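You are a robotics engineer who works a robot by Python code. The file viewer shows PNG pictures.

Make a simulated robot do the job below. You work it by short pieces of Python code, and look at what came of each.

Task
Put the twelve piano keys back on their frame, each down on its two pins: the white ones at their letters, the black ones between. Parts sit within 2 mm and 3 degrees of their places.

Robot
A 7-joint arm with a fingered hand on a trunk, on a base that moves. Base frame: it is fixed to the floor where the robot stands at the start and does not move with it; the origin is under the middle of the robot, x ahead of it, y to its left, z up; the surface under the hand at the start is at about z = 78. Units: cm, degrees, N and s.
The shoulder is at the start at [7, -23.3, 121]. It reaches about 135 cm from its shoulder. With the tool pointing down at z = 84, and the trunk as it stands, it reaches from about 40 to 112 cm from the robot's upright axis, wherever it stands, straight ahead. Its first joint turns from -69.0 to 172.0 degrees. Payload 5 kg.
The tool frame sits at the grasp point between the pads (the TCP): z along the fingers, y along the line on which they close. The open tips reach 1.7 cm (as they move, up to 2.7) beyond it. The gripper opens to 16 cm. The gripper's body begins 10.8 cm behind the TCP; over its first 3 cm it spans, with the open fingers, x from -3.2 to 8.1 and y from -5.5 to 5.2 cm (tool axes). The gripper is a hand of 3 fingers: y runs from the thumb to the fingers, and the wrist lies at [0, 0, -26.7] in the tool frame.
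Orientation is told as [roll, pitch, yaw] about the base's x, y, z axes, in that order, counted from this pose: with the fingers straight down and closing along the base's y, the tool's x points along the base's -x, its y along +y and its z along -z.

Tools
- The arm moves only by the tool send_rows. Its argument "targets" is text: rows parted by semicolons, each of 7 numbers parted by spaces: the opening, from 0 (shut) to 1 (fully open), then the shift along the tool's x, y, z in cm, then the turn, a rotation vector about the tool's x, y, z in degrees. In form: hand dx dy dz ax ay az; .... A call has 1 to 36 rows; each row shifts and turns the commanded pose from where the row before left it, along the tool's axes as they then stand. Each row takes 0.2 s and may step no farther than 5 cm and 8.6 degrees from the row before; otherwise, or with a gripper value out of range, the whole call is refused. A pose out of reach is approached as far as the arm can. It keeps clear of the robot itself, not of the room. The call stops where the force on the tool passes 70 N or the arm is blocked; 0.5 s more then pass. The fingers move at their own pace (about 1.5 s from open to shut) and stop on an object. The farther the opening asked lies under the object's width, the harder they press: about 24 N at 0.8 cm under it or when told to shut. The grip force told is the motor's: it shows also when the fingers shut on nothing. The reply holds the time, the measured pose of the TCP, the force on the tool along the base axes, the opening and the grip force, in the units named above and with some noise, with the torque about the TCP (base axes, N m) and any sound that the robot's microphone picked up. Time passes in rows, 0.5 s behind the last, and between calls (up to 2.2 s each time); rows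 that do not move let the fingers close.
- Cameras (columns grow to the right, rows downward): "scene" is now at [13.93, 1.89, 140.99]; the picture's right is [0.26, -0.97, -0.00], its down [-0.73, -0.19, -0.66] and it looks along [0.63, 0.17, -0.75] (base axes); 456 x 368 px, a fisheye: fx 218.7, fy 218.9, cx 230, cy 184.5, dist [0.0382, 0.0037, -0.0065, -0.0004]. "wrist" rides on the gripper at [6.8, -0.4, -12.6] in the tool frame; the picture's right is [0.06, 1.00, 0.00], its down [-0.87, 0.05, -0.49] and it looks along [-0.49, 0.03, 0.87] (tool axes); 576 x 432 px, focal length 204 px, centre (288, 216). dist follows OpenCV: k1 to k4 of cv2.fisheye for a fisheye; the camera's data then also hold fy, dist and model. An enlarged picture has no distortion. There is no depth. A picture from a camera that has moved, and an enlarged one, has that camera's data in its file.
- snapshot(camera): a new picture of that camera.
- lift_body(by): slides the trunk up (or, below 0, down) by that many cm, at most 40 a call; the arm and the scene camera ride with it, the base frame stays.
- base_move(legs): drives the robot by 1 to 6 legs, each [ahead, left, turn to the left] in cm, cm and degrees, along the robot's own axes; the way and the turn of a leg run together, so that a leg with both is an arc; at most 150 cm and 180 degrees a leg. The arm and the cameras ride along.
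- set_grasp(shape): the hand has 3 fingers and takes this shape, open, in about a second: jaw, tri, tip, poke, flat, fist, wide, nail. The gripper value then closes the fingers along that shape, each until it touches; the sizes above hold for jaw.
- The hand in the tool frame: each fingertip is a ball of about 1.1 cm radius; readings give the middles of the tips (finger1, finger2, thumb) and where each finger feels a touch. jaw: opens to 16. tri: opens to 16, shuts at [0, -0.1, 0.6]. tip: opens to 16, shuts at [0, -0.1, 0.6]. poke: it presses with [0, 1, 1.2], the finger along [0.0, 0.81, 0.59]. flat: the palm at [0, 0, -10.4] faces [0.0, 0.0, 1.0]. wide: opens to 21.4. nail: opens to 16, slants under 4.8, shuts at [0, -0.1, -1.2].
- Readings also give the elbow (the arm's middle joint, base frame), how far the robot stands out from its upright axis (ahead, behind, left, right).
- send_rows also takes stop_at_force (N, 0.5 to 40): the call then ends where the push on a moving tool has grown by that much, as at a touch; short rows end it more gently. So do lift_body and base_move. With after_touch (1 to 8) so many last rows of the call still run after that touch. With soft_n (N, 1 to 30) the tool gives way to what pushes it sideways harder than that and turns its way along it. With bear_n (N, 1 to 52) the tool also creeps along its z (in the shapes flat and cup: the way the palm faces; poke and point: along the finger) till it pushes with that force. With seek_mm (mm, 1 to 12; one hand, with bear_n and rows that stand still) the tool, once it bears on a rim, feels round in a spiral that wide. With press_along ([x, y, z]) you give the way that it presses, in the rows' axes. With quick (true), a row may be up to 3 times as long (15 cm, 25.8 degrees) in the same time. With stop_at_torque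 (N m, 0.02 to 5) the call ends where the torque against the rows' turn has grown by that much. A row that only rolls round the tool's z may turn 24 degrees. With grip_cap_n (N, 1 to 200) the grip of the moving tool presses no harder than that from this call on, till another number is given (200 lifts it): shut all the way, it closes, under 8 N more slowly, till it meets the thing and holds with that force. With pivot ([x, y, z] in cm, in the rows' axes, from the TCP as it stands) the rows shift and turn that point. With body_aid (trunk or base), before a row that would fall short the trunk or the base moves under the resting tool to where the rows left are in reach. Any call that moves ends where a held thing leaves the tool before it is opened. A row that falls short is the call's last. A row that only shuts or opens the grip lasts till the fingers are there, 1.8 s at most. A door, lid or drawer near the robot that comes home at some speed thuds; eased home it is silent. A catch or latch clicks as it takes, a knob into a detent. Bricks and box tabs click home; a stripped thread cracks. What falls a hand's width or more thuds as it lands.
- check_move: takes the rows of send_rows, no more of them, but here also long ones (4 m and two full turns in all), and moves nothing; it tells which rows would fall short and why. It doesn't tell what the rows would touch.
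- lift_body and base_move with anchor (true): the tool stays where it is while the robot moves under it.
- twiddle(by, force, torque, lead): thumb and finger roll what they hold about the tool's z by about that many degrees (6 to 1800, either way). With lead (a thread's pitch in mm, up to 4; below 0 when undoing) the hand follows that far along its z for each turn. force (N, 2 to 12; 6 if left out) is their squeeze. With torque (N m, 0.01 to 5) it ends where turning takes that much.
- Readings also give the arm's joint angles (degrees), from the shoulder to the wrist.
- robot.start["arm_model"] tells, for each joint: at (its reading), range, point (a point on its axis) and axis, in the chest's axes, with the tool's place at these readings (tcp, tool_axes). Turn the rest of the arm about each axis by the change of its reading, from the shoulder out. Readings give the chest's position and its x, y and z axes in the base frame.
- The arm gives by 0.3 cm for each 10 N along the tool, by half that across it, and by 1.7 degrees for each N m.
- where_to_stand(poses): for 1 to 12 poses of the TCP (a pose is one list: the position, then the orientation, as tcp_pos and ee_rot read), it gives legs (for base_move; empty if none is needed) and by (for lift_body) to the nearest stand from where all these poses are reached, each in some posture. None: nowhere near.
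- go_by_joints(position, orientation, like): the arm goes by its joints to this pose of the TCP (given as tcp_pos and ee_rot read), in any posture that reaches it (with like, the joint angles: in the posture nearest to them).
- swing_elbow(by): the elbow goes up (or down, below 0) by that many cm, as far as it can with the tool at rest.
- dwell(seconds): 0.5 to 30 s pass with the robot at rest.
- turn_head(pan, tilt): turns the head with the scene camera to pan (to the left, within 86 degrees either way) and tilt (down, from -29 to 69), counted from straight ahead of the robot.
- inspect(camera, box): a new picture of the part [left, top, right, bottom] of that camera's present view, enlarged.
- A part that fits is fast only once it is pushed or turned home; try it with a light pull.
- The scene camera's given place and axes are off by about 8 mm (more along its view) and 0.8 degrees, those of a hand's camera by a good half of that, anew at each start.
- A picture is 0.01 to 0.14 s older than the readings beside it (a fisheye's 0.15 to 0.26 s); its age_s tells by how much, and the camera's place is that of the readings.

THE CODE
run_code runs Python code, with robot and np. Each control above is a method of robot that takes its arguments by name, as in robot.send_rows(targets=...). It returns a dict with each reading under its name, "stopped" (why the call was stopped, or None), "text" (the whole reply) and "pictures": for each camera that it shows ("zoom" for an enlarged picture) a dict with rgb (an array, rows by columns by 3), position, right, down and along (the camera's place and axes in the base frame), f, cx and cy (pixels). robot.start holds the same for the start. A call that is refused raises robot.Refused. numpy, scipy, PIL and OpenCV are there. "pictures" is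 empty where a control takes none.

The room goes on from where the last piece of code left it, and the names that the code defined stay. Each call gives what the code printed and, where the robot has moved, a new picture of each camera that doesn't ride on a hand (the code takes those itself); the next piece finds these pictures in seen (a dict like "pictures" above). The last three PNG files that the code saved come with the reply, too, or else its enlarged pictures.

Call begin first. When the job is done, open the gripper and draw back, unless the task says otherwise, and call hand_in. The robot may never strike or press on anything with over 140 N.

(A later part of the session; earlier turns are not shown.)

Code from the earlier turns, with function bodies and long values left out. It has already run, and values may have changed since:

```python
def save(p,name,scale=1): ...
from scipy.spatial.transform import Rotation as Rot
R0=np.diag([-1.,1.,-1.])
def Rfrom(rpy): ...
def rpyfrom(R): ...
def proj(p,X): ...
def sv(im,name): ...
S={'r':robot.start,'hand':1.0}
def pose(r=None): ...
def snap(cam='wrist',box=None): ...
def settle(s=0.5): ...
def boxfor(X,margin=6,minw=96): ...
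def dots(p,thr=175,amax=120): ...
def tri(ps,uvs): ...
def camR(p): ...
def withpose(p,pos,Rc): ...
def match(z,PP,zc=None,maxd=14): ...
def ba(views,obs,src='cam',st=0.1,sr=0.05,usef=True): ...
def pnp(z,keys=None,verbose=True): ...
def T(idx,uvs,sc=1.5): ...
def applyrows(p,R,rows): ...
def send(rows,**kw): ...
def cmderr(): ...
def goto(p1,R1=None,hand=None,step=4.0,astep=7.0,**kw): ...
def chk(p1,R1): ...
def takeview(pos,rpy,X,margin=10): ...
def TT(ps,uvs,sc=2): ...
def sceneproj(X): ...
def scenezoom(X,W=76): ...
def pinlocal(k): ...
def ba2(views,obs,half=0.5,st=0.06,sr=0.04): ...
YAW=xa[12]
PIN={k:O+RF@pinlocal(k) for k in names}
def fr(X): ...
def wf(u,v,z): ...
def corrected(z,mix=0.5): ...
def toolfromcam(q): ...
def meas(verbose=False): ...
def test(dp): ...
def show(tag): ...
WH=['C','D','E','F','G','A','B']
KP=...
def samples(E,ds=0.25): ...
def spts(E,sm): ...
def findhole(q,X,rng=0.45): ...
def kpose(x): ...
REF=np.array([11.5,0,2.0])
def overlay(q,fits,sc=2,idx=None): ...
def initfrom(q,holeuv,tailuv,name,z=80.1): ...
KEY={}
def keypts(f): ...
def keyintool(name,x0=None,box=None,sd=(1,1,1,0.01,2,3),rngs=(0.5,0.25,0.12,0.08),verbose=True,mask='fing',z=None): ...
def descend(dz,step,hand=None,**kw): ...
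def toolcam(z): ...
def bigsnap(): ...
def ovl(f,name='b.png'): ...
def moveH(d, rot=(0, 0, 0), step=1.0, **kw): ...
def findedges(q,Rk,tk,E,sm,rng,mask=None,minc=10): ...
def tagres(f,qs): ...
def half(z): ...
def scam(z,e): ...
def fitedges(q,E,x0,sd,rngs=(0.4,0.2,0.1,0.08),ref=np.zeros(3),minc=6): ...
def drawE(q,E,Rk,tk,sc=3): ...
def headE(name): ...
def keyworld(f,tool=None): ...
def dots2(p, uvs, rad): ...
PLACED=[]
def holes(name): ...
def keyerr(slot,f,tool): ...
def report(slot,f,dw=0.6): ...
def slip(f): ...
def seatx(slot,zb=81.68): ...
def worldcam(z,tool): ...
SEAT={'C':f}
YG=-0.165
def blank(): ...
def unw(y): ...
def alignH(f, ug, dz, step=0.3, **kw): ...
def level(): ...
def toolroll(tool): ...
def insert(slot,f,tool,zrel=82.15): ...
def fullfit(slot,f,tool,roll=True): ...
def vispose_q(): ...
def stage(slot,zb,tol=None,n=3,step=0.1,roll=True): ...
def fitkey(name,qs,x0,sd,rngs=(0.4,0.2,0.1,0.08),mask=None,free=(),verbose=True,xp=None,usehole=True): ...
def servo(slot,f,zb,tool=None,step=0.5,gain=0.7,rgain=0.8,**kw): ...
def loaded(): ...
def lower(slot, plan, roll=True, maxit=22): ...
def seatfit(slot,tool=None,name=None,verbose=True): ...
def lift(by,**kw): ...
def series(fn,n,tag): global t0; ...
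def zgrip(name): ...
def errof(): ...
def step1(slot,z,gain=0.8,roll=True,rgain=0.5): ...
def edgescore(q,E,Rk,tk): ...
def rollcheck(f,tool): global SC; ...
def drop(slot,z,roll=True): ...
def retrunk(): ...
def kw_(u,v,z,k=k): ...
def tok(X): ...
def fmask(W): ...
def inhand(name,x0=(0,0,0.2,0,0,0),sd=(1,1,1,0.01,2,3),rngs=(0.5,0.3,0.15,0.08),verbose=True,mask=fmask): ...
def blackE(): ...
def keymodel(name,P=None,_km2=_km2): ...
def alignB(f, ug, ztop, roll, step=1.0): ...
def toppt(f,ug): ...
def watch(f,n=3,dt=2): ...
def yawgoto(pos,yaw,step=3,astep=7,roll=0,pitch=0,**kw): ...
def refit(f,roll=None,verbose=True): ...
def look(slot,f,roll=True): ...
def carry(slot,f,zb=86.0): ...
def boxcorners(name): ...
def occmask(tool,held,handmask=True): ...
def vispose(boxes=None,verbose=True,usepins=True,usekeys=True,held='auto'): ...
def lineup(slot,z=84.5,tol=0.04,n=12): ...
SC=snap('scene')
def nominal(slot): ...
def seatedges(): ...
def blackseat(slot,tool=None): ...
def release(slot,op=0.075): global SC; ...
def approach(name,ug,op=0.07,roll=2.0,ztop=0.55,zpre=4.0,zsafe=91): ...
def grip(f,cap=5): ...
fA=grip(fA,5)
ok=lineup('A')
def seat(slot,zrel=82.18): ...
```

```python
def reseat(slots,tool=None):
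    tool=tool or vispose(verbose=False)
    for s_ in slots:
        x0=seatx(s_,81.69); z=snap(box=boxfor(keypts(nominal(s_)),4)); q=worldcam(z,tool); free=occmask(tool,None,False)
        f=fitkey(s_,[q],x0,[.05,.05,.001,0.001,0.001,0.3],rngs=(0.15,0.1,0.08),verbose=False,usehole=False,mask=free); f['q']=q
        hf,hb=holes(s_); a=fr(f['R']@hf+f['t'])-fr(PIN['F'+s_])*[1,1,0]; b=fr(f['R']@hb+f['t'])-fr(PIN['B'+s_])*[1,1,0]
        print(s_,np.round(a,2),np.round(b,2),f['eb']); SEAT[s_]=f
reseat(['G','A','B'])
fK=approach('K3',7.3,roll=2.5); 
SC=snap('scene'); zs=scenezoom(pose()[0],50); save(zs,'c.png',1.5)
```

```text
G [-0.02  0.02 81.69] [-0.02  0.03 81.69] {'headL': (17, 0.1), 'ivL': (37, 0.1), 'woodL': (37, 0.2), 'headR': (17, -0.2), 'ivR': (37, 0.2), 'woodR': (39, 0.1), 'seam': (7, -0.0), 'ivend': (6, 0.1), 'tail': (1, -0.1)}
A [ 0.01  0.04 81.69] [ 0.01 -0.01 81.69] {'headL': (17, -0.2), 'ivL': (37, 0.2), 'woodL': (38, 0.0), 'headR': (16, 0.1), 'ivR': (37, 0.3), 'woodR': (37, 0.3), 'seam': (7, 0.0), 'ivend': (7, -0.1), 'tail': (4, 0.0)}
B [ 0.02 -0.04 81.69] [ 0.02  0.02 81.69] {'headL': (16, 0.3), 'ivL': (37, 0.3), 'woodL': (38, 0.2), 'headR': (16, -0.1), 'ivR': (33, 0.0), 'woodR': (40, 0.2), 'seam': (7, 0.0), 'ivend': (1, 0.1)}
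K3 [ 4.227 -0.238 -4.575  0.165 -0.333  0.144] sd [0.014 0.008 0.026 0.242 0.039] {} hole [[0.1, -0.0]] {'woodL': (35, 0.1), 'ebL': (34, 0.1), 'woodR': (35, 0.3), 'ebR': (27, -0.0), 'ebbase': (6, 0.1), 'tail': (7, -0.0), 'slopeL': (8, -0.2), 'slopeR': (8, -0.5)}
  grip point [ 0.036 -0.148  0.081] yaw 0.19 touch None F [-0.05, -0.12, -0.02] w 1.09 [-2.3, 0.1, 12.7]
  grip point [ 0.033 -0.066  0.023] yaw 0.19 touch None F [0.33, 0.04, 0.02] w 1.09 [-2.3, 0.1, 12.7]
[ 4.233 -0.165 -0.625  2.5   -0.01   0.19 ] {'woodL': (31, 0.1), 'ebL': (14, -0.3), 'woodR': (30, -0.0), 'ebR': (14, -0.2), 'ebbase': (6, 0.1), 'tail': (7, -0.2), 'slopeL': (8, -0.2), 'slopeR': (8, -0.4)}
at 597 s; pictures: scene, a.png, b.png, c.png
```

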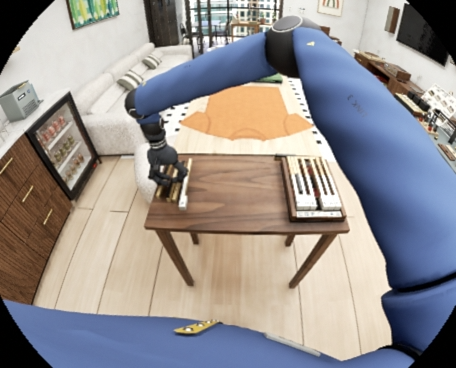

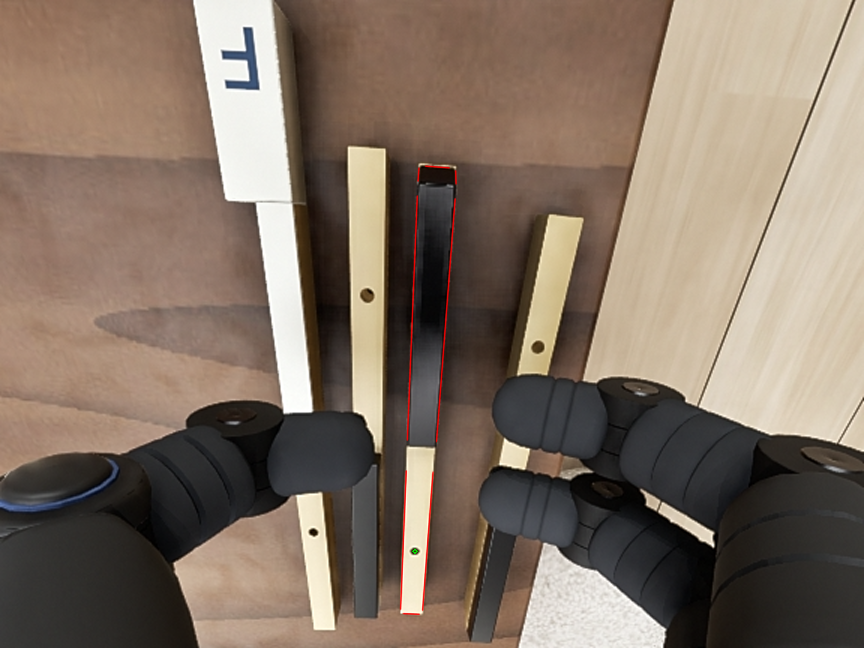

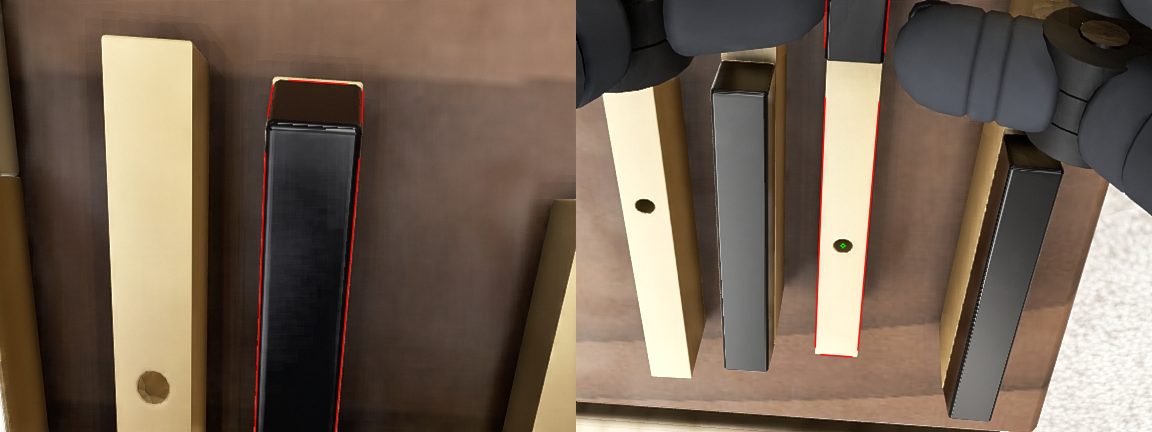

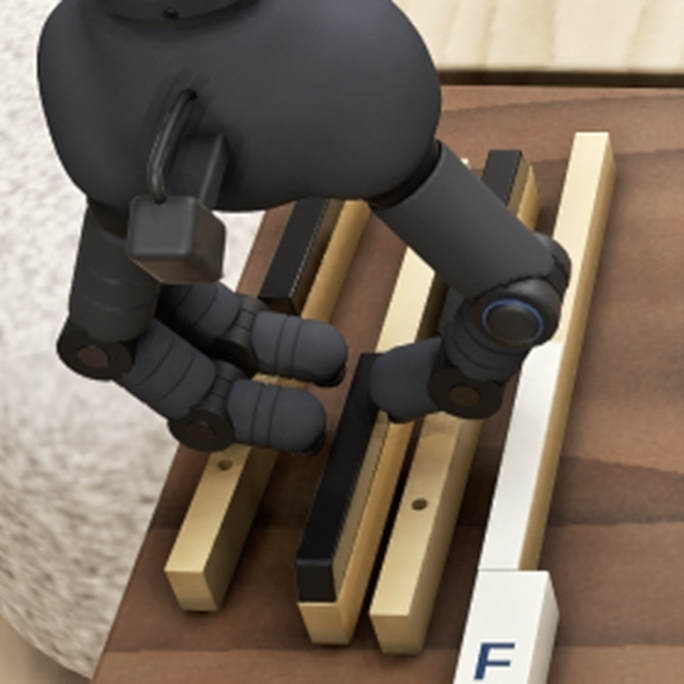

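```python
def carry(slot,f,zb=85.8):
    hf,hb=holes(f['name']); b=f['R']@hb+f['t']; ro=-f['x'][3]; yw=YAW-f['x'][5]; zc=86.8-b[2]
    p,R=S['cmd']; goto([p[0],p[1],zc],step=0.8)
    Ry=Rfrom([ro,0,yw])@R0.T
    tgt=PIN['B'+slot]*[1,1,0]+[0,0,zb]-Ry@b
    yawgoto([tgt[0],tgt[1],zc],yw,step=1.2,astep=3,roll=ro)
    goto(tgt,step=1.0)
    S['f']=f; return look(slot,f)
fK=grip(fK,4); carry('A#',fK); ok=lineup('A#'); print(ok); ovl(S['f']); print(S['f']['eb'],S['vis']['el'])
```

```text
closed w 0.41 g 4.0 touch [[1.37, 0.47, -0.47], [-1.59, 0.47, -0.26], [0.17, -0.65, -0.19]] [-0.03, -0.15, 0.92]
K3 [ 4.234 -0.178 -0.675 -0.807 -0.048  0.099] sd [0.005 0.003 0.01  0.121 0.018] {} hole [[0.0, -0.1]] {'woodL': (30, 0.1), 'ebL': (14, 0.2), 'woodR': (30, -0.1), 'ebR': (14, -0.5), 'ebbase': (6, 0.2), 'tail': (7, -0.2), 'slopeL': (8, -0.7), 'slopeR': (8, -0.5)}
K3 [ 4.262 -0.21  -0.572 -0.961 -1.603 -0.058] sd [0.005 0.003 0.009 0.12  0.018] {} hole [[0.0, -0.1]] {'woodL': (31, 0.2), 'ebL': (14, 0.7), 'woodR': (31, 0.0), 'ebR': (14, -0.7), 'ebbase': (6, 0.2), 'tail': (7, -0.1), 'slopeL': (8, -0.6), 'slopeR': (8, -0.4)}
  lifted 0.33 [0.01, -0.14, -0.38]
A# pins 5 sd [0.013 0.012] front [-0.04 -0.01 86.2 ] back [-0.06  0.13 85.65] nose -0.05 | inhand [ 4.32 -0.16 -0.46  0.78  2.46  0.4 ] wroll 1.3 (0.00) F [0.08, -0.05, -0.43] w 0.44 dz [ 0.68 -0.2 ]
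A# pins 6 sd [0.017 0.011] front [-0.09 -0.09 85.42] back [-0.1   0.   84.88] nose -0.11 | inhand [ 4.36 -0.18 -0.3  -1.    4.75  0.68] wroll -1.3 (0.00) F [0.16, -0.07, -0.42] w 0.44 dz [ 0.48 -0.02]
A# pins 3 sd [0.012 0.011] front [-0.01  0.3  84.01] back [-0.03  0.16 84.54] nose 0.34 | inhand [ 4.2  -0.14 -0.89  1.5   2.05  0.19] wroll 2.3 (0.00) F [0.04, 0.1, -0.12] w 0.44 dz [-0.97 -0.38]
A# pins 4 sd [0.012 0.012] front [ 0.1  -0.02 84.84] back [ 0.1  -0.03 84.96] nose -0.01 | inhand [ 4.21 -0.14 -0.87  1.47  2.03  0.19] wroll 0.4 (0.00) F [-0.07, -0.09, -0.56] w 0.44 dz [0.02 0.02]
A# pins 5 sd [0.011 0.011] front [-0.01 -0.27 84.48] back [-0.01 -0.34 84.45] nose -0.25 | inhand [ 4.2  -0.22 -0.93 -6.36  2.19 -0.06] wroll -7.9 (0.00) F [0.15, 0.03, -0.57] w 0.34 dz [-0.02 -0.06]
A# pins 4 sd [0.014 0.012] front [-0.01  0.04 84.79] back [-0.01  0.05 84.97] nose 0.04 | inhand [ 4.21 -0.22 -0.92 -5.89  1.54 -0.02] wroll -0.3 (0.00) F [-0.13, 0.11, -0.31] w 0.35 dz [-0.08  0.07]
A# pins 4 sd [0.012 0.011] front [ 0.03 -0.07 84.5 ] back [ 0.03 -0.05 84.51] nose -0.08 | inhand [ 4.21 -0.22 -0.91 -5.79  1.76 -0.02] wroll -0.1 (0.00) F [-0.2, 0.05, -0.02] w 0.35 dz [ 0.04 -0.  ]
A# pins 4 sd [0.014 0.012] front [ 0.05  0.22 84.36] back [ 0.05  0.22 84.53] nose 0.22 | inhand [ 4.2  -0.21 -0.97 -1.97  1.13 -0.  ] wroll 3.7 (0.00) F [-0.19, 0.09, -0.23] w 0.32 dz [-0.14 -0.01]
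A# pins 5 sd [0.013 0.012] front [ 0.    0.03 84.98] back [-0.    0.03 84.83] nose 0.03 | inhand [ 4.21 -0.21 -0.94 -1.82  1.58  0.  ] wroll 0.8 (0.00) F [-0.13, 0.38, -0.18] w 0.32 dz [ 0.09 -0.01]
A# pins 4 sd [0.012 0.012] front [ 0.01  0.09 84.35] back [ 0.01  0.08 84.44] nose 0.09 | inhand [ 4.19 -0.21 -0.98 -1.51  0.89 -0.02] wroll 0.7 (0.00) F [-0.12, -0.55, -0.4] w 0.32 dz [-0.13  0.02]
A# pins 4 sd [0.012 0.013] front [-0.03  0.03 84.44] back [-0.03  0.01 84.47] nose 0.03 | inhand [ 4.2  -0.21 -0.96 -1.69  1.2  -0.01] wroll 0.1 (0.00) F [-0.18, 0.21, -0.28] w 0.32 dz [ 0.06 -0.01]
True
{'woodL': (19, 0.0), 'ebL': (14, 0.8), 'woodR': (19, 0.1), 'ebR': (14, 0.3), 'ebbase': (6, 0.1), 'tail': (1, -0.1), 'slopeL': (8, -0.5), 'slopeR': (8, -0.3)} ['Civ', 'Ehead', 'Eiv', 'Eiv', 'Ehead', 'Eiv', 'Eiv', 'Eseam', 'Bhead', 'Bhead', 'Biv', 'Biv', 'Bseam', 'Ghead', 'Giv', 'Giv', 'Ghead', 'Giv', 'Giv', 'Gseam', 'Dhead', 'Div', 'Div', 'Dseam', 'Ahead', 'Aiv', 'Aiv', 'Ahead', 'Aseam', 'Ewood', 'Ewood', 'Etail', 'Bwood', 'Bwood', 'Btail', 'Gwood', 'Gwood', 'Gtail', 'Dtail', 'Awood', 'Atail']
at 633 s; pictures: scene, b.png
```

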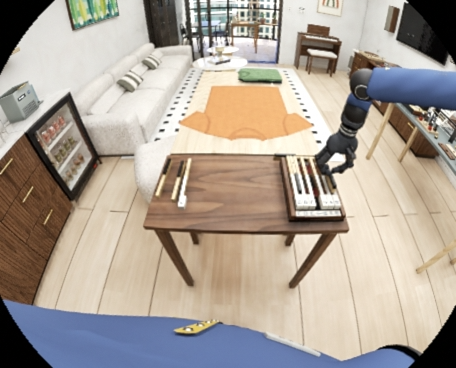

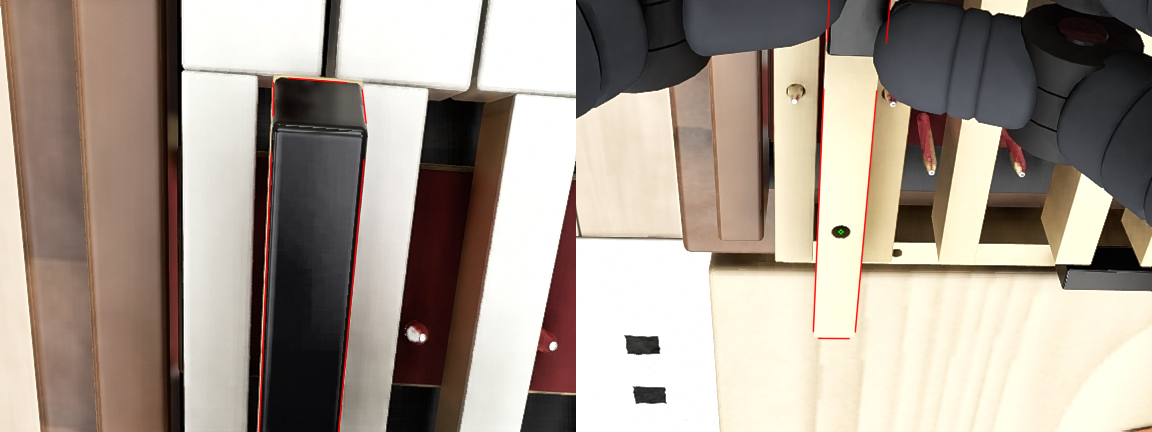

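```python
f=seat('A#',82.1)
```

```text
A# pins 4 sd [0.016 0.011] front [-0.05  0.02 83.67] back [-0.05  0.01 83.58] nose 0.02 | inhand [ 4.2  -0.22 -0.96 -1.33  1.79 -0.02] wroll 0.5 (0.00) F [-0.22, -0.2, -0.51] w 0.32 dz [ 0.09 -0.04]
A# pins 3 sd [0.012 0.011] front [-0.01  0.03 82.2 ] back [-0.01  0.02 82.1 ] nose 0.04 | inhand [ 4.21 -0.21 -0.9  -0.75  1.72 -0.09] wroll 1.1 (0.00) F [0.04, -0.05, 0.01] w 0.32 dz [0.05 0.06]
True
released 1.21 None [-0.02, -0.08, -0.03]
black seat A# height over nominal {'ebony back': -0.09, 'tail': 0.13}
at 642 s; pictures: scene, a.png, b.png
```

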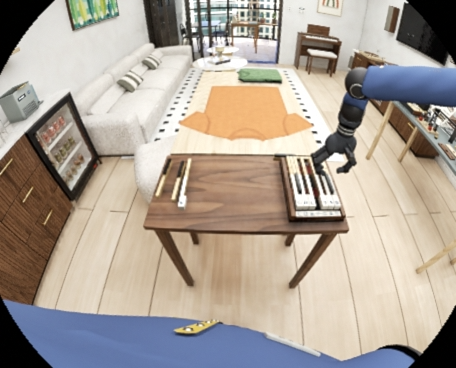

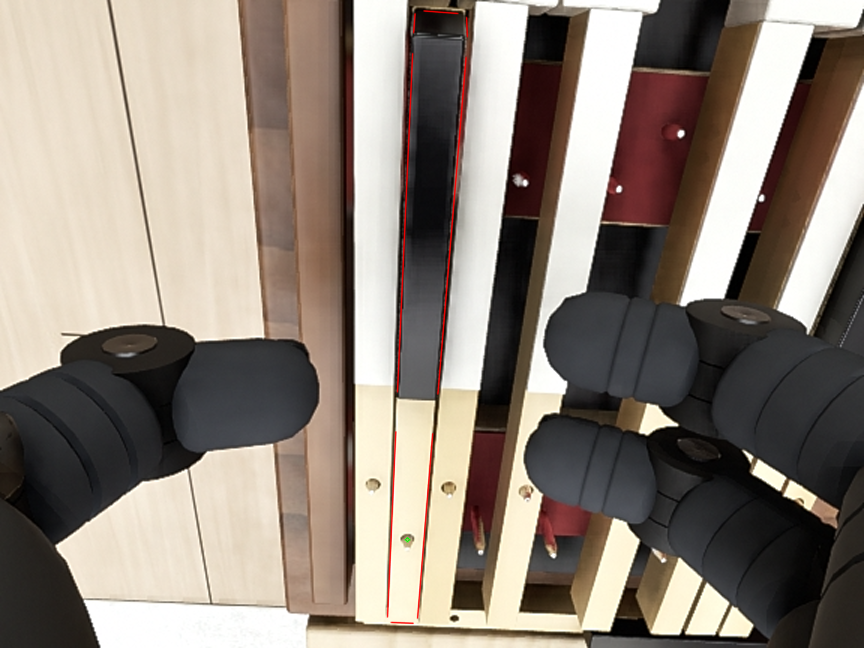

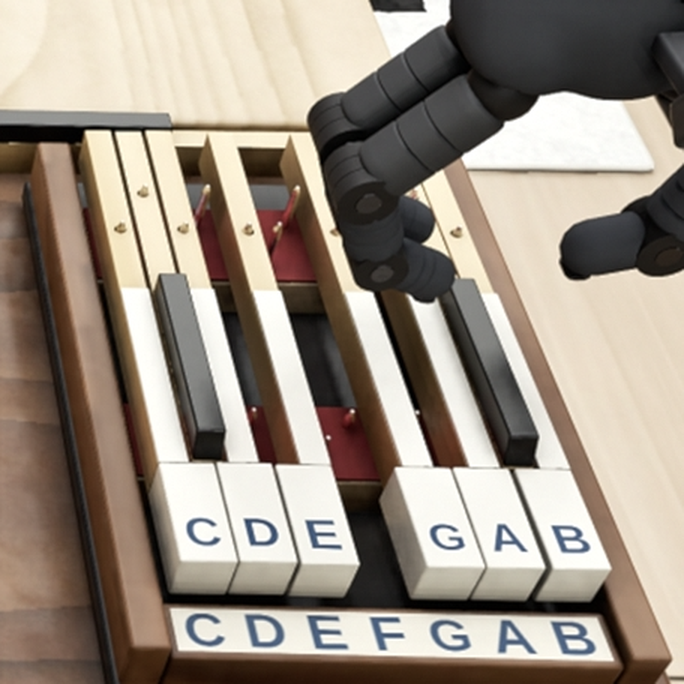

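```python
fF=approach('F',11.0,roll=1.0); assert not S['r'].get('touch')
fF=grip(fF,6); carry('F',fF); ok=lineup('F'); print(ok); ovl(S['f']); print(S['f']['eb'])
```

```text
F [ 0.509 -0.177 -3.505  0.1   -0.153  0.005] sd [0.008 0.006 0.021 0.161 0.031] {} hole [[0.1, 0.0]] {'headL': (18, 0.2), 'ivL': (37, 0.1), 'woodL': (38, 0.0), 'headR': (18, 0.1), 'ivR': (37, 0.1), 'woodR': (38, 0.1), 'seam': (7, -0.0), 'ivend': (7, 0.1), 'front': (1, -0.2)}
  grip point [-0.052  0.056 -0.039] yaw -0.03 touch None F [-0.13, 0.21, -0.37] w 1.17 [-1.2, -0.4, 14.3]
[ 0.448 -0.106  0.309  1.     0.263 -0.032] {'headL': (14, 0.2), 'ivL': (7, -0.1), 'woodL': (40, -0.2), 'headR': (14, 0.1), 'ivR': (7, -0.0), 'woodR': (40, -0.2), 'seam': (7, -0.0), 'tail': (7, -0.0)}
closed w 0.5 g 6.3 touch [[1.48, 0.59, -0.25], [-1.46, 0.57, -0.16], [0.0, -0.74, -0.23]] [0.1, 0.17, 0.29]
F [ 0.456 -0.153  0.322  1.    -0.213 -0.008] sd [0.003 0.002 0.012 0.07  0.013] {} hole [[0.1, 0.0]] {'headL': (14, 0.1), 'ivL': (7, -0.1), 'woodL': (40, -0.2), 'headR': (14, 0.1), 'ivR': (7, -0.1), 'woodR': (40, -0.3), 'seam': (7, 0.0), 'tail': (7, 0.1)}
F [ 0.456 -0.153  0.321  1.    -0.216 -0.008] sd [0.003 0.002 0.012 0.07  0.013] {} hole [[0.0, 0.0]] {'headL': (14, 0.1), 'ivL': (7, -0.1), 'woodL': (40, -0.2), 'headR': (14, 0.1), 'ivR': (7, -0.1), 'woodR': (40, -0.2), 'seam': (7, 0.0), 'tail': (7, 0.1)}
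  lifted 0.43 [-0.05, 0.04, -0.3]
F pins 6 sd [0.014 0.012] front [ 0.26  0.05 85.48] back [ 0.26  0.18 85.6 ] nose -0.03 | inhand [ 0.47 -0.13  0.29 -4.74 -0.5  -0.  ] wroll -5.8 (0.76) F [0.03, -0.12, -0.29] w 0.41 dz [-0.04  0.02]
F pins 4 sd [0.012 0.012] front [-0.03  0.11 84.9 ] back [-0.03  0.05 84.95] nose 0.15 | inhand [ 0.47 -0.16  0.28 -2.54 -0.58 -0.02] wroll 1.7 (0.67) F [-0.06, -0.18, -0.66] w 0.34 dz [-0.02 -0.  ]
F pins 6 sd [0.01  0.013] front [ 0.05  0.01 84.91] back [ 0.05  0.02 84.95] nose 0.01 | inhand [ 0.47 -0.16  0.28 -2.51 -0.57 -0.04] wroll 0.3 (0.76) F [-0.19, -0.12, -0.53] w 0.34 dz [-0. -0.]
F pins 5 sd [0.011 0.023] front [-0.04 -0.01 84.52] back [-0.04  0.01 84.46] nose -0.01 | inhand [ 0.47 -0.16  0.27 -2.09 -0.59 -0.04] wroll 0.2 (0.77) F [0.09, 0.22, -0.74] w 0.34 dz [-0.  0.]
True
{'headL': (11, 0.1), 'ivL': (7, -0.1), 'woodL': (26, -0.4), 'headR': (14, -0.1), 'ivR': (7, 2.8), 'woodR': (37, 2.1), 'seam': (7, -0.0)}
at 680 s; pictures: scene, a.png, c.png, b.png
```

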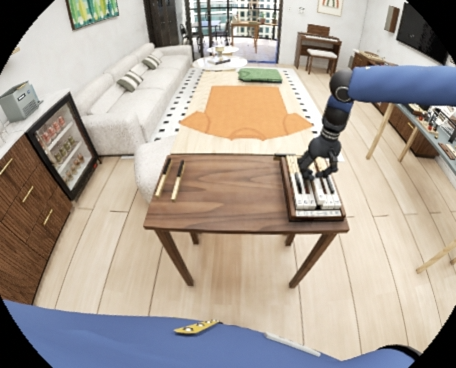

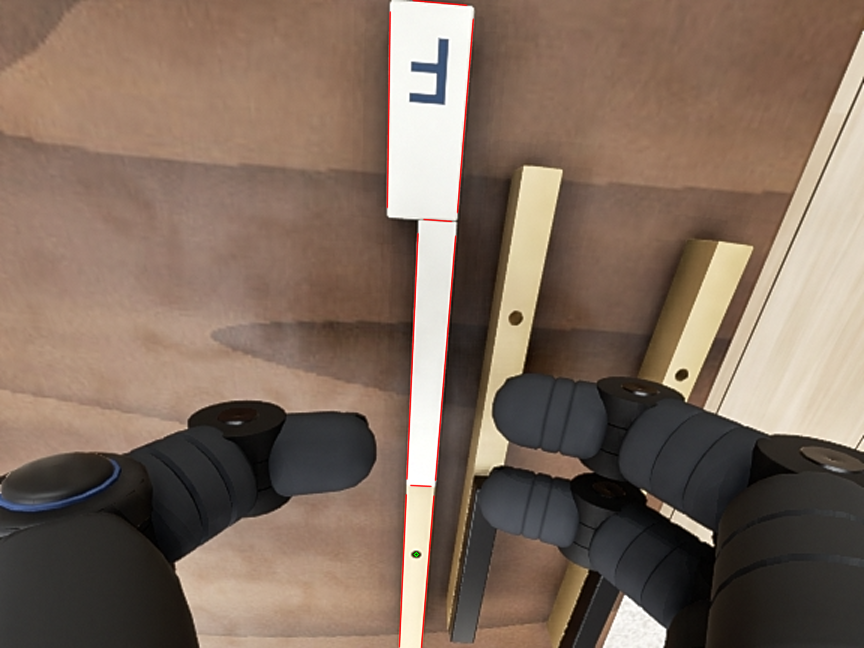

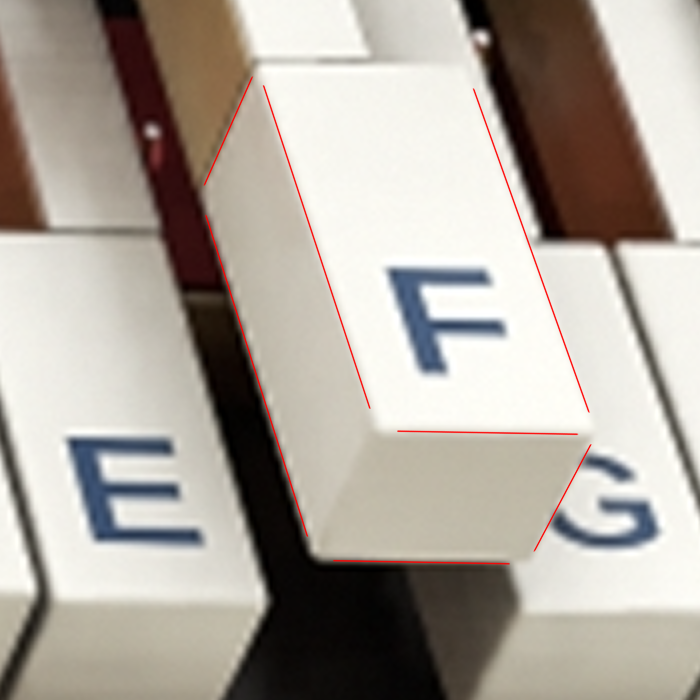

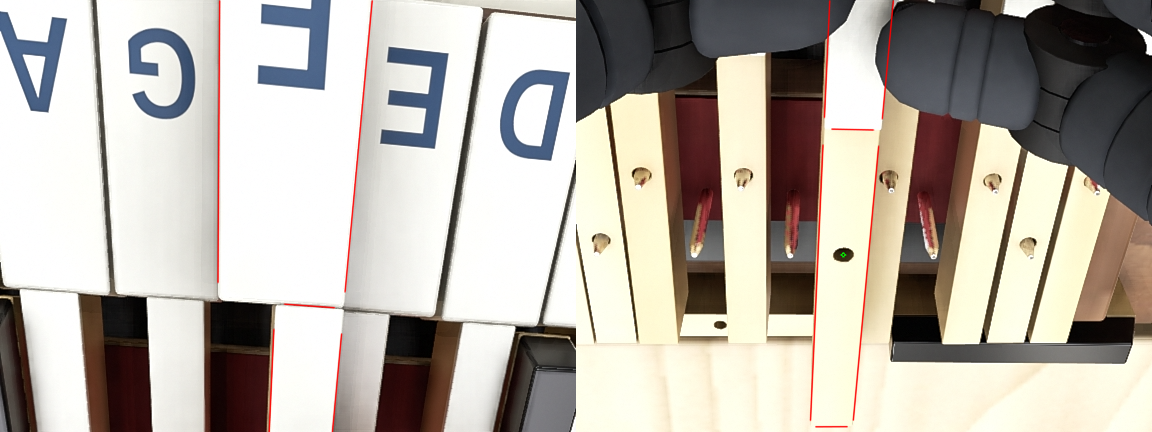

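```python
f=seat('F',82.24)
reseat(['C','D','E','F','G','A','B'][1:6])
```

```text
F pins 5 sd [0.01  0.012] front [-0.04 -0.03 83.58] back [-0.05 -0.03 83.48] nose -0.04 | inhand [ 0.47 -0.16  0.29 -2.09 -0.45 -0.05] wroll 0.2 (0.00) F [0.3, 0.14, -0.38] w 0.34 dz [ 0.03 -0.  ]
F pins 4 sd [0.013 0.011] front [-0.03 -0.05 82.35] back [-0.03 -0.04 82.22] nose -0.06 | inhand [ 0.46 -0.16  0.31 -2.09 -0.32 -0.02] wroll 0.2 (0.00) F [-0.03, -0.05, -0.31] w 0.37 dz [ 0.02 -0.  ]
True
released 1.14 None [-0.22, 0.88, -0.45]
seat F front [-0.03  0.04 81.7 ] back [-0.03 -0.01 81.81] {'headL': (17, 0.1), 'ivL': (37, -0.0), 'woodL': (39, -0.0), 'headR': (16, 0.0), 'ivR': (37, 0.2), 'woodR': (37, 0.2), 'seam': (7, -0.0)}
D [ 0.05  0.04 81.69] [ 0.05  0.02 81.69] {'headL': (18, 0.0), 'ivL': (4, -0.0), 'woodL': (36, 0.2), 'headR': (18, -0.3), 'ivR': (26, 0.1), 'woodR': (39, -0.0), 'seam': (7, -0.1), 'front': (4, -0.4), 'tail': (7, 0.4)}
E [-0.02  0.02 81.69] [-0.02  0.02 81.69] {'headL': (18, -0.0), 'ivL': (37, 0.1), 'woodL': (40, 0.0), 'headR': (17, -0.3), 'ivR': (37, -0.0), 'woodR': (40, 0.1), 'seam': (7, -0.0), 'ivend': (7, 0.1), 'tail': (7, 0.0)}
F [-0.05  0.04 81.69] [-0.05 -0.01 81.69] {'headL': (17, 0.0), 'ivL': (37, -0.0), 'woodL': (39, -0.0), 'headR': (16, -0.0), 'ivR': (37, 0.2), 'woodR': (37, 0.3), 'seam': (7, -0.0), 'ivend': (1, 0.1), 'tail': (2, -0.0)}
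G [-0.02 -0.03 81.69] [-0.03  0.03 81.69] {'headL': (16, 0.0), 'ivL': (37, 0.4), 'woodL': (39, 0.1), 'headR': (16, -0.2), 'ivR': (32, 0.1), 'woodR': (38, 0.1), 'seam': (7, -0.0), 'ivend': (7, 0.1), 'tail': (4, -0.2)}
A [ 0.   -0.03 81.69] [ 0.    0.   81.69] {'headL': (16, -0.2), 'ivL': (24, 0.0), 'woodL': (40, -0.0), 'headR': (15, 0.0), 'woodR': (40, -0.0), 'seam': (7, -0.0), 'ivend': (7, 0.5)}
at 689 s; pictures: scene, a.png, b.png
```

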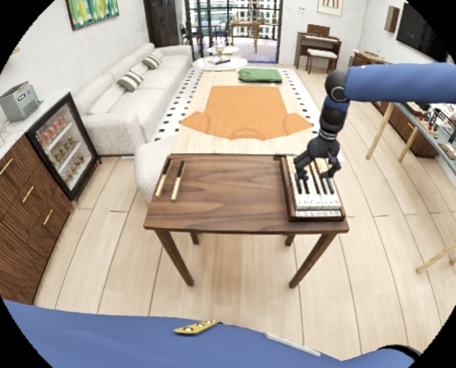

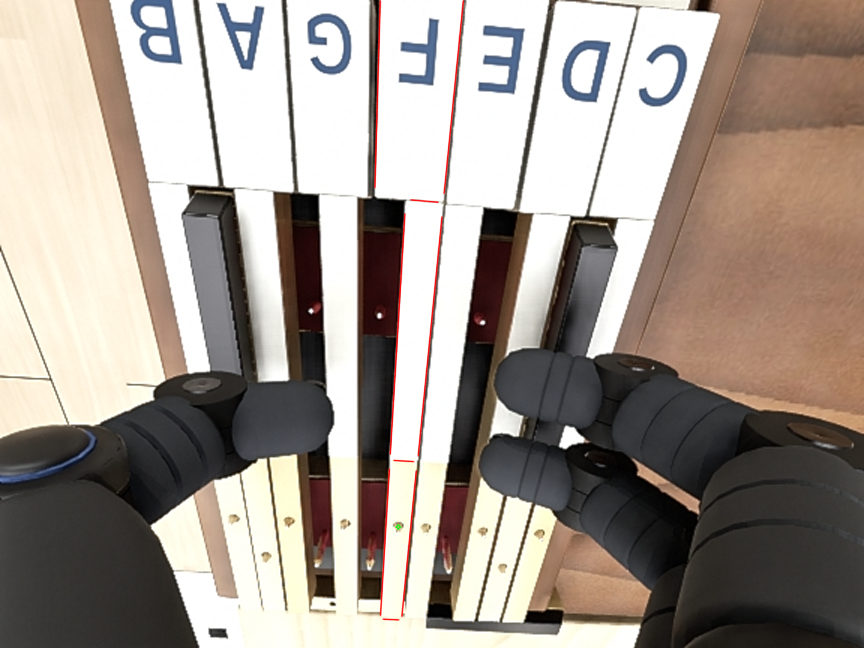

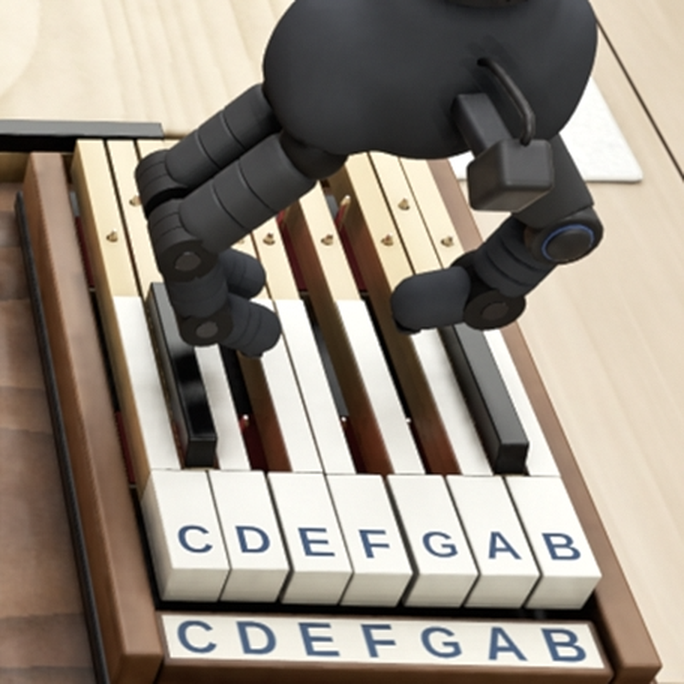

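```python
KP['ebb']=9.48
_km3=keymodel
def keymodel(name,P=None,_km3=_km3):
    E,h=_km3(name,P); P=P or KP
    if name not in WH: E.append((np.array([P['ebb'],-0.45,3.16]),np.array([P['ebb'],0.0,3.16]),np.array([-1.,0,0]),-1,'ebback'))
    return E,h
def fmask(W): return (W[:,0]<-3.0)|(W[:,0]>4.3+np.clip(0.3-W[:,2],0,2)*0.85)|((W[:,0]>1.6)&(W[:,0]<2.8)&(abs(W[:,1]+0.35)<0.33)&(W[:,2]>0.1))
def inhand(name,x0=(0,0,0.2,0,0,0),sd=(1,1,1,0.01,2,3),rngs=(0.5,0.3,0.15,0.08),verbose=True,mask=None):
    z2=snap(box=[192,0,384,144] if name in WH else [216,50,360,158]); z3=snap(box=[208,215,368,335])
    qs=[toolcam(z2),toolcam(z3)]
    f=fitkey(name,qs,x0,sd,rngs=rngs,mask=fmask,verbose=verbose); f['qs']=qs; f['raw']=[z2,z3]
    return f
fK=approach('K2',7.4,roll=2.0)
fitkey('K2',fK['qs'],fK['x'],(.5,.5,.2,0.01,.05,2),rngs=(0.2,0.12,0.1),mask=fmask,free=('ebb',));
```

```text
K2 [ 3.861  0.354 -4.334  0.281  0.012 -0.004] sd [0.012 0.008 0.022 0.184 0.038] {} hole [[0.0, -0.0]] {'woodL': (35, 0.1), 'ebL': (34, -0.0), 'woodR': (35, 0.3), 'ebR': (34, -0.1), 'ebbase': (6, 0.0), 'tail': (7, -0.0), 'slopeL': (8, -0.3), 'slopeR': (8, -0.3), 'ebback': (3, -0.1)}
  grip point [ 0.059 -0.063 -0.042] yaw -0.02 touch None F [0.42, 0.13, 0.34] w 1.09 [-1.7, 0.2, -167.3]
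  grip point [ 0.044 -0.052 -0.006] yaw -0.03 touch None F [0.26, 0.28, 0.16] w 1.09 [-1.9, 0.1, -167.2]
[ 4.146 -0.177 -0.648  2.    -0.103 -0.029] {'woodL': (30, -0.0), 'ebL': (14, -0.1), 'woodR': (30, 0.0), 'ebR': (14, -0.2), 'ebbase': (6, 0.1), 'tail': (7, 0.1), 'slopeL': (8, -0.2), 'slopeR': (8, -0.2), 'ebback': (3, 0.0)}
K2 [ 4.146 -0.177 -0.648  2.    -0.109 -0.029] sd [0.004 0.002 0.006 0.046 0.014] {'ebb': 9.483} hole [[0.0, 0.0]] {'woodL': (30, -0.0), 'ebL': (14, -0.1), 'woodR': (30, 0.0), 'ebR': (14, -0.2), 'ebbase': (6, 0.1), 'tail': (7, 0.0), 'slopeL': (8, -0.2), 'slopeR': (8, -0.2), 'ebback': (3, -0.0)}
at 706 s; pictures: scene, a.png, b.png
```

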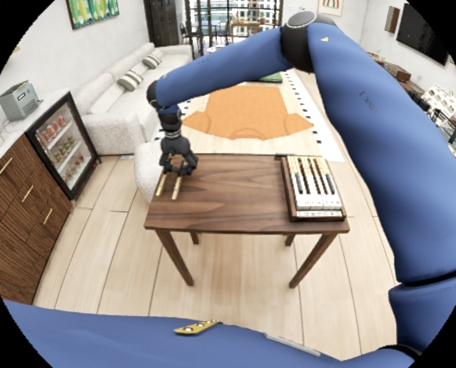

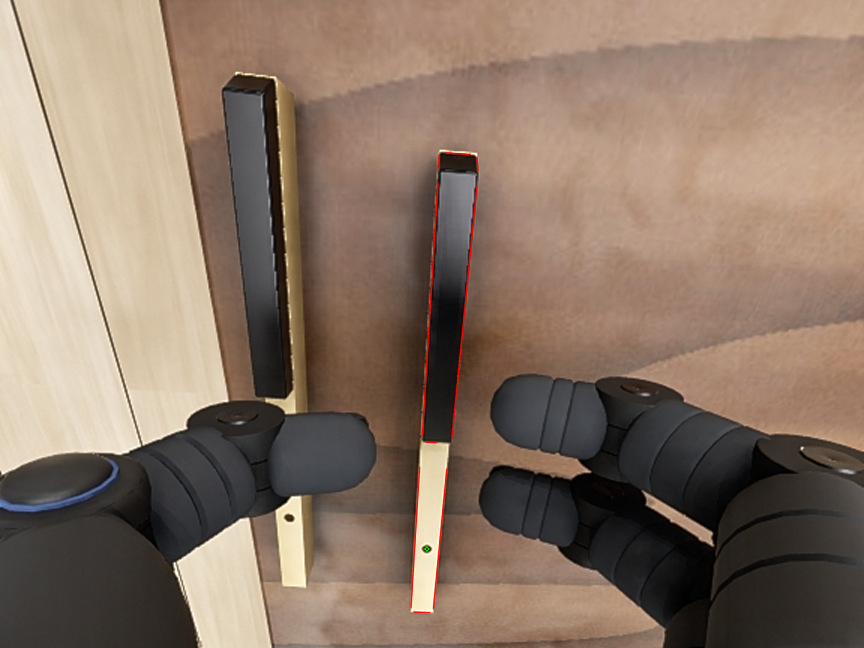

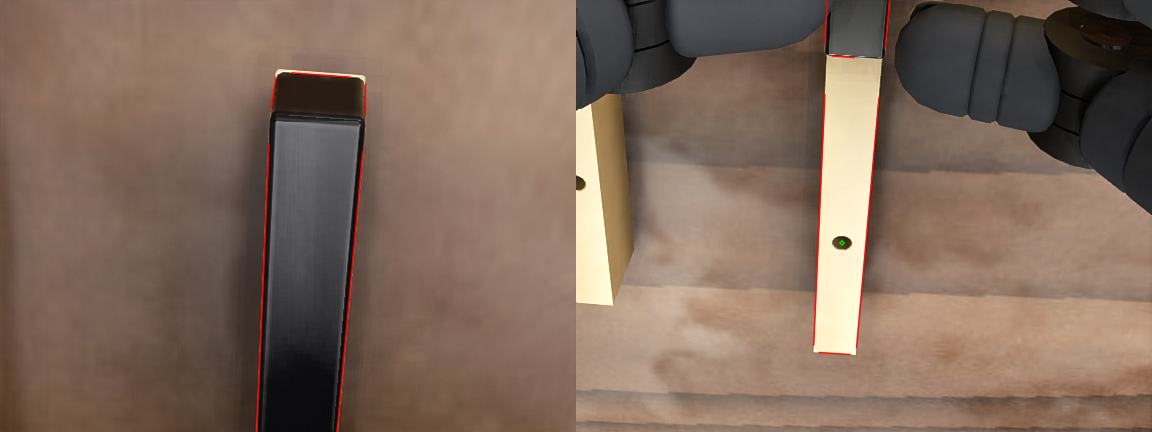

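```python
def stagekey(f,pos=(68,13)):
    p,R=S['cmd']; e=rpyfrom(R); goto(p+[0,0,0.5],step=0.3); z=p[2]+0.5
    goto([pos[0],pos[1],z],step=1.2)
    yawgoto([pos[0],pos[1],z],YAW,astep=3,roll=e[0]); r=settle()
    g=refit(f); g=refit(g); print('staged top',np.round(toppt(g,11.5-g['x'][0]),2),r['width'],r.get('touch')); ovl(g); return g
fK=grip(fK,5.5); fK=stagekey(fK)
```

```text
closed w 0.36 g 6.0 touch [[1.51, 0.51, -0.19], [-1.48, 0.47, -0.19], [-0.01, -0.7, -0.19]] [-0.33, 0.15, 0.8]
K2 [ 4.142 -0.164 -0.707  0.178  0.121  0.063] sd [0.004 0.003 0.006 0.07  0.018] {} hole [[-0.0, 0.0]] {'woodL': (30, -0.1), 'ebL': (14, -0.2), 'woodR': (30, 0.0), 'ebR': (14, -0.2), 'ebbase': (6, 0.1), 'tail': (7, 0.0), 'slopeL': (8, -0.4), 'slopeR': (8, -0.3), 'ebback': (3, 0.1)}
K2 [ 4.142 -0.164 -0.707  0.167  0.119  0.064] sd [0.004 0.003 0.006 0.07  0.018] {} hole [[-0.0, 0.0]] {'woodL': (30, -0.1), 'ebL': (14, -0.2), 'woodR': (30, 0.0), 'ebR': (14, -0.2), 'ebbase': (6, 0.1), 'tail': (7, 0.0), 'slopeL': (8, -0.4), 'slopeR': (8, -0.3), 'ebback': (3, 0.1)}
  lifted 0.37 [-0.08, 0.07, -0.15]
K2 [ 4.14  -0.166 -0.696  0.718 -0.063 -0.057] sd [0.004 0.003 0.006 0.07  0.018] {} hole [[0.1, -0.0]] {'woodL': (30, 0.1), 'ebL': (14, -0.2), 'woodR': (30, -0.1), 'ebR': (14, -0.1), 'ebbase': (6, 0.1), 'tail': (7, -0.1), 'slopeL': (8, -0.2), 'slopeR': (8, -0.3), 'ebback': (3, 0.0)}
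K2 [ 4.14  -0.166 -0.696  0.723 -0.065 -0.058] sd [0.004 0.003 0.006 0.07  0.018] {} hole [[0.1, -0.0]] {'woodL': (30, 0.1), 'ebL': (14, -0.2), 'woodR': (30, -0.1), 'ebR': (14, -0.1), 'ebbase': (6, 0.1), 'tail': (7, -0.1), 'slopeL': (8, -0.2), 'slopeR': (8, -0.3), 'ebback': (3, 0.0)}
staged top [-0.   -0.18  0.5 ] 0.37 [[1.63, 0.56, -0.14], [-1.53, 0.49, -0.21], [-0.12, -0.7, -0.2]]
at 731 s; pictures: scene, b.png
```

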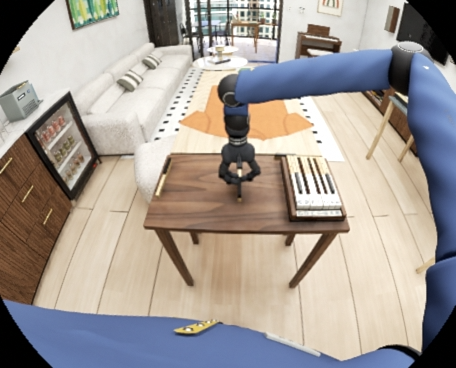

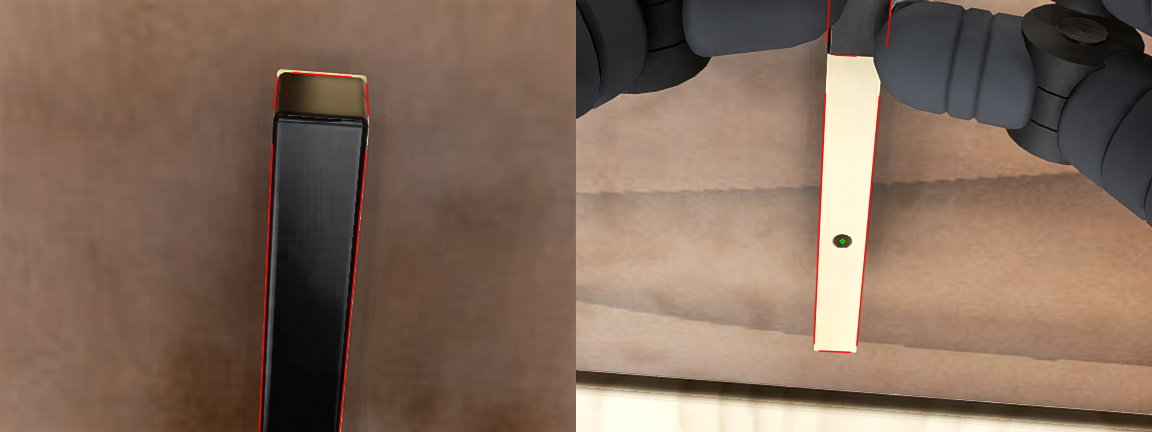

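```python
carry('G#',fK,85.5); ok=lineup('G#'); print(ok); ovl(S['f']); print(S['f']['eb'],np.round(toppt(S['f'],7.4),2))
```

```text
G# pins 3 sd [0.02  0.014] front [ 0.22  0.22 86.07] back [ 0.2   0.35 85.36] nose 0.18 | inhand [ 4.27 -0.14 -0.36  2.17  3.33  0.26] wroll 1.1 (0.00) F [-0.18, -0.31, -0.37] w 0.37 dz [0.81 0.07]
G# pins 3 sd [0.012 0.012] front [ 0.02 -0.12 84.72] back [ 0.02 -0.04 84.8 ] nose -0.14 | inhand [ 4.25 -0.14 -0.43 -1.23  2.52  0.47] wroll -3.1 (0.00) F [-0.28, 0.03, -0.43] w 0.38 dz [-0.18 -0.  ]
G# pins 3 sd [0.011 0.012] front [-0.06  0.15 86.08] back [-0.11  0.18 85.01] nose 0.15 | inhand [ 4.3  -0.15 -0.07  2.69  7.6   0.68] wroll 3.7 (0.00) F [0.23, -0.04, -0.48] w 0.38 dz [ 1.08 -0.02]
G# pins 2 sd [0.015 0.012] front [-0.03 -0.21 83.57] back [-0.05 -0.19 84.25] nose -0.22 | inhand [ 4.12 -0.11 -0.83 -0.9   3.97  0.63] wroll -3.1 (0.00) F [0.32, 0.25, -0.05] w 0.38 dz [-1.28 -0.49]
G# pins 3 sd [0.015 0.012] front [-0.   -0.08 84.61] back [-0.01 -0.17 84.85] nose -0.06 | inhand [ 4.07 -0.16 -1.03 -4.58  3.44  0.28] wroll -4.1 (0.00) F [-0.22, 0.05, -0.25] w 0.33 dz [-0.27 -0.15]
G# pins 2 sd [0.018 0.012] front [ 0.07 -0.03 84.95] back [ 0.07 -0.06 84.97] nose -0.02 | inhand [ 4.08 -0.16 -1.01 -4.13  3.22  0.21] wroll 0.3 (0.00) F [0.28, 0.04, -0.39] w 0.35 dz [-0.01  0.04]
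G# pins 3 sd [0.016 0.012] front [ 0.01  0.09 84.53] back [ 0.01  0.06 84.55] nose 0.09 | inhand [ 4.08 -0.16 -1.01 -4.16  3.2   0.21] wroll -0.2 (0.00) F [0.1, -0.26, -0.23] w 0.35 dz [-0.  0.]
G# pins 3 sd [0.017 0.012] front [-0.02  0.28 84.47] back [-0.02  0.3  84.46] nose 0.27 | inhand [ 4.07 -0.09 -1.05  3.59  3.35  0.4 ] wroll 7.5 (0.00) F [0.14, -0.06, -0.45] w 0.29 dz [-0.01 -0.04]
G# pins 3 sd [0.018 0.013] front [ 0.02 -0.1  84.91] back [ 0.02 -0.09 84.91] nose -0.10 | inhand [ 4.08 -0.12 -1.02  1.5   3.3   0.29] wroll -1.0 (0.00) F [-0.24, -0.19, -0.4] w 0.32 dz [0.03 0.04]
G# pins 3 sd [0.012 0.012] front [-0.04 -0.13 84.39] back [-0.04 -0.13 84.39] nose -0.13 | inhand [ 4.08 -0.12 -1.02  1.25  3.26  0.31] wroll -0.7 (0.00) F [-0.15, 0.09, -0.52] w 0.32 dz [-0.01  0.  ]
G# pins 3 sd [0.011 0.012] front [-0.01  0.09 84.55] back [-0.01  0.09 84.54] nose 0.09 | inhand [ 4.08 -0.12 -1.02  1.35  3.26  0.28] wroll 0.1 (0.00) F [-0.11, -0.1, -0.44] w 0.32 dz [-0. -0.]
G# pins 3 sd [0.012 0.012] front [-0.01  0.08 84.55] back [-0.01  0.08 84.54] nose 0.08 | inhand [ 4.08 -0.12 -1.02  1.27  3.25  0.28] wroll -0.0 (0.00) F [-0.1, -0.24, -0.78] w 0.32 dz [-0.  0.]
G# pins 3 sd [0.016 0.012] front [ 0.12 -0.24 84.44] back [ 0.12 -0.22 84.67] nose -0.25 | inhand [ 4.1  -0.16 -0.93 -3.21  2.17  0.35] wroll -4.5 (0.00) F [0.24, 0.02, -0.13] w 0.35 dz [-0.05  0.18]
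False
{'woodL': (17, 0.5), 'ebL': (14, 0.3), 'woodR': (17, -0.4), 'ebR': (14, 0.0), 'ebbase': (6, -0.1), 'slopeL': (7, 0.2), 'slopeR': (8, 0.6), 'ebback': (3, -0.2)} [ 0.05 -0.12  0.42]
at 759 s; pictures: scene, b.png
```

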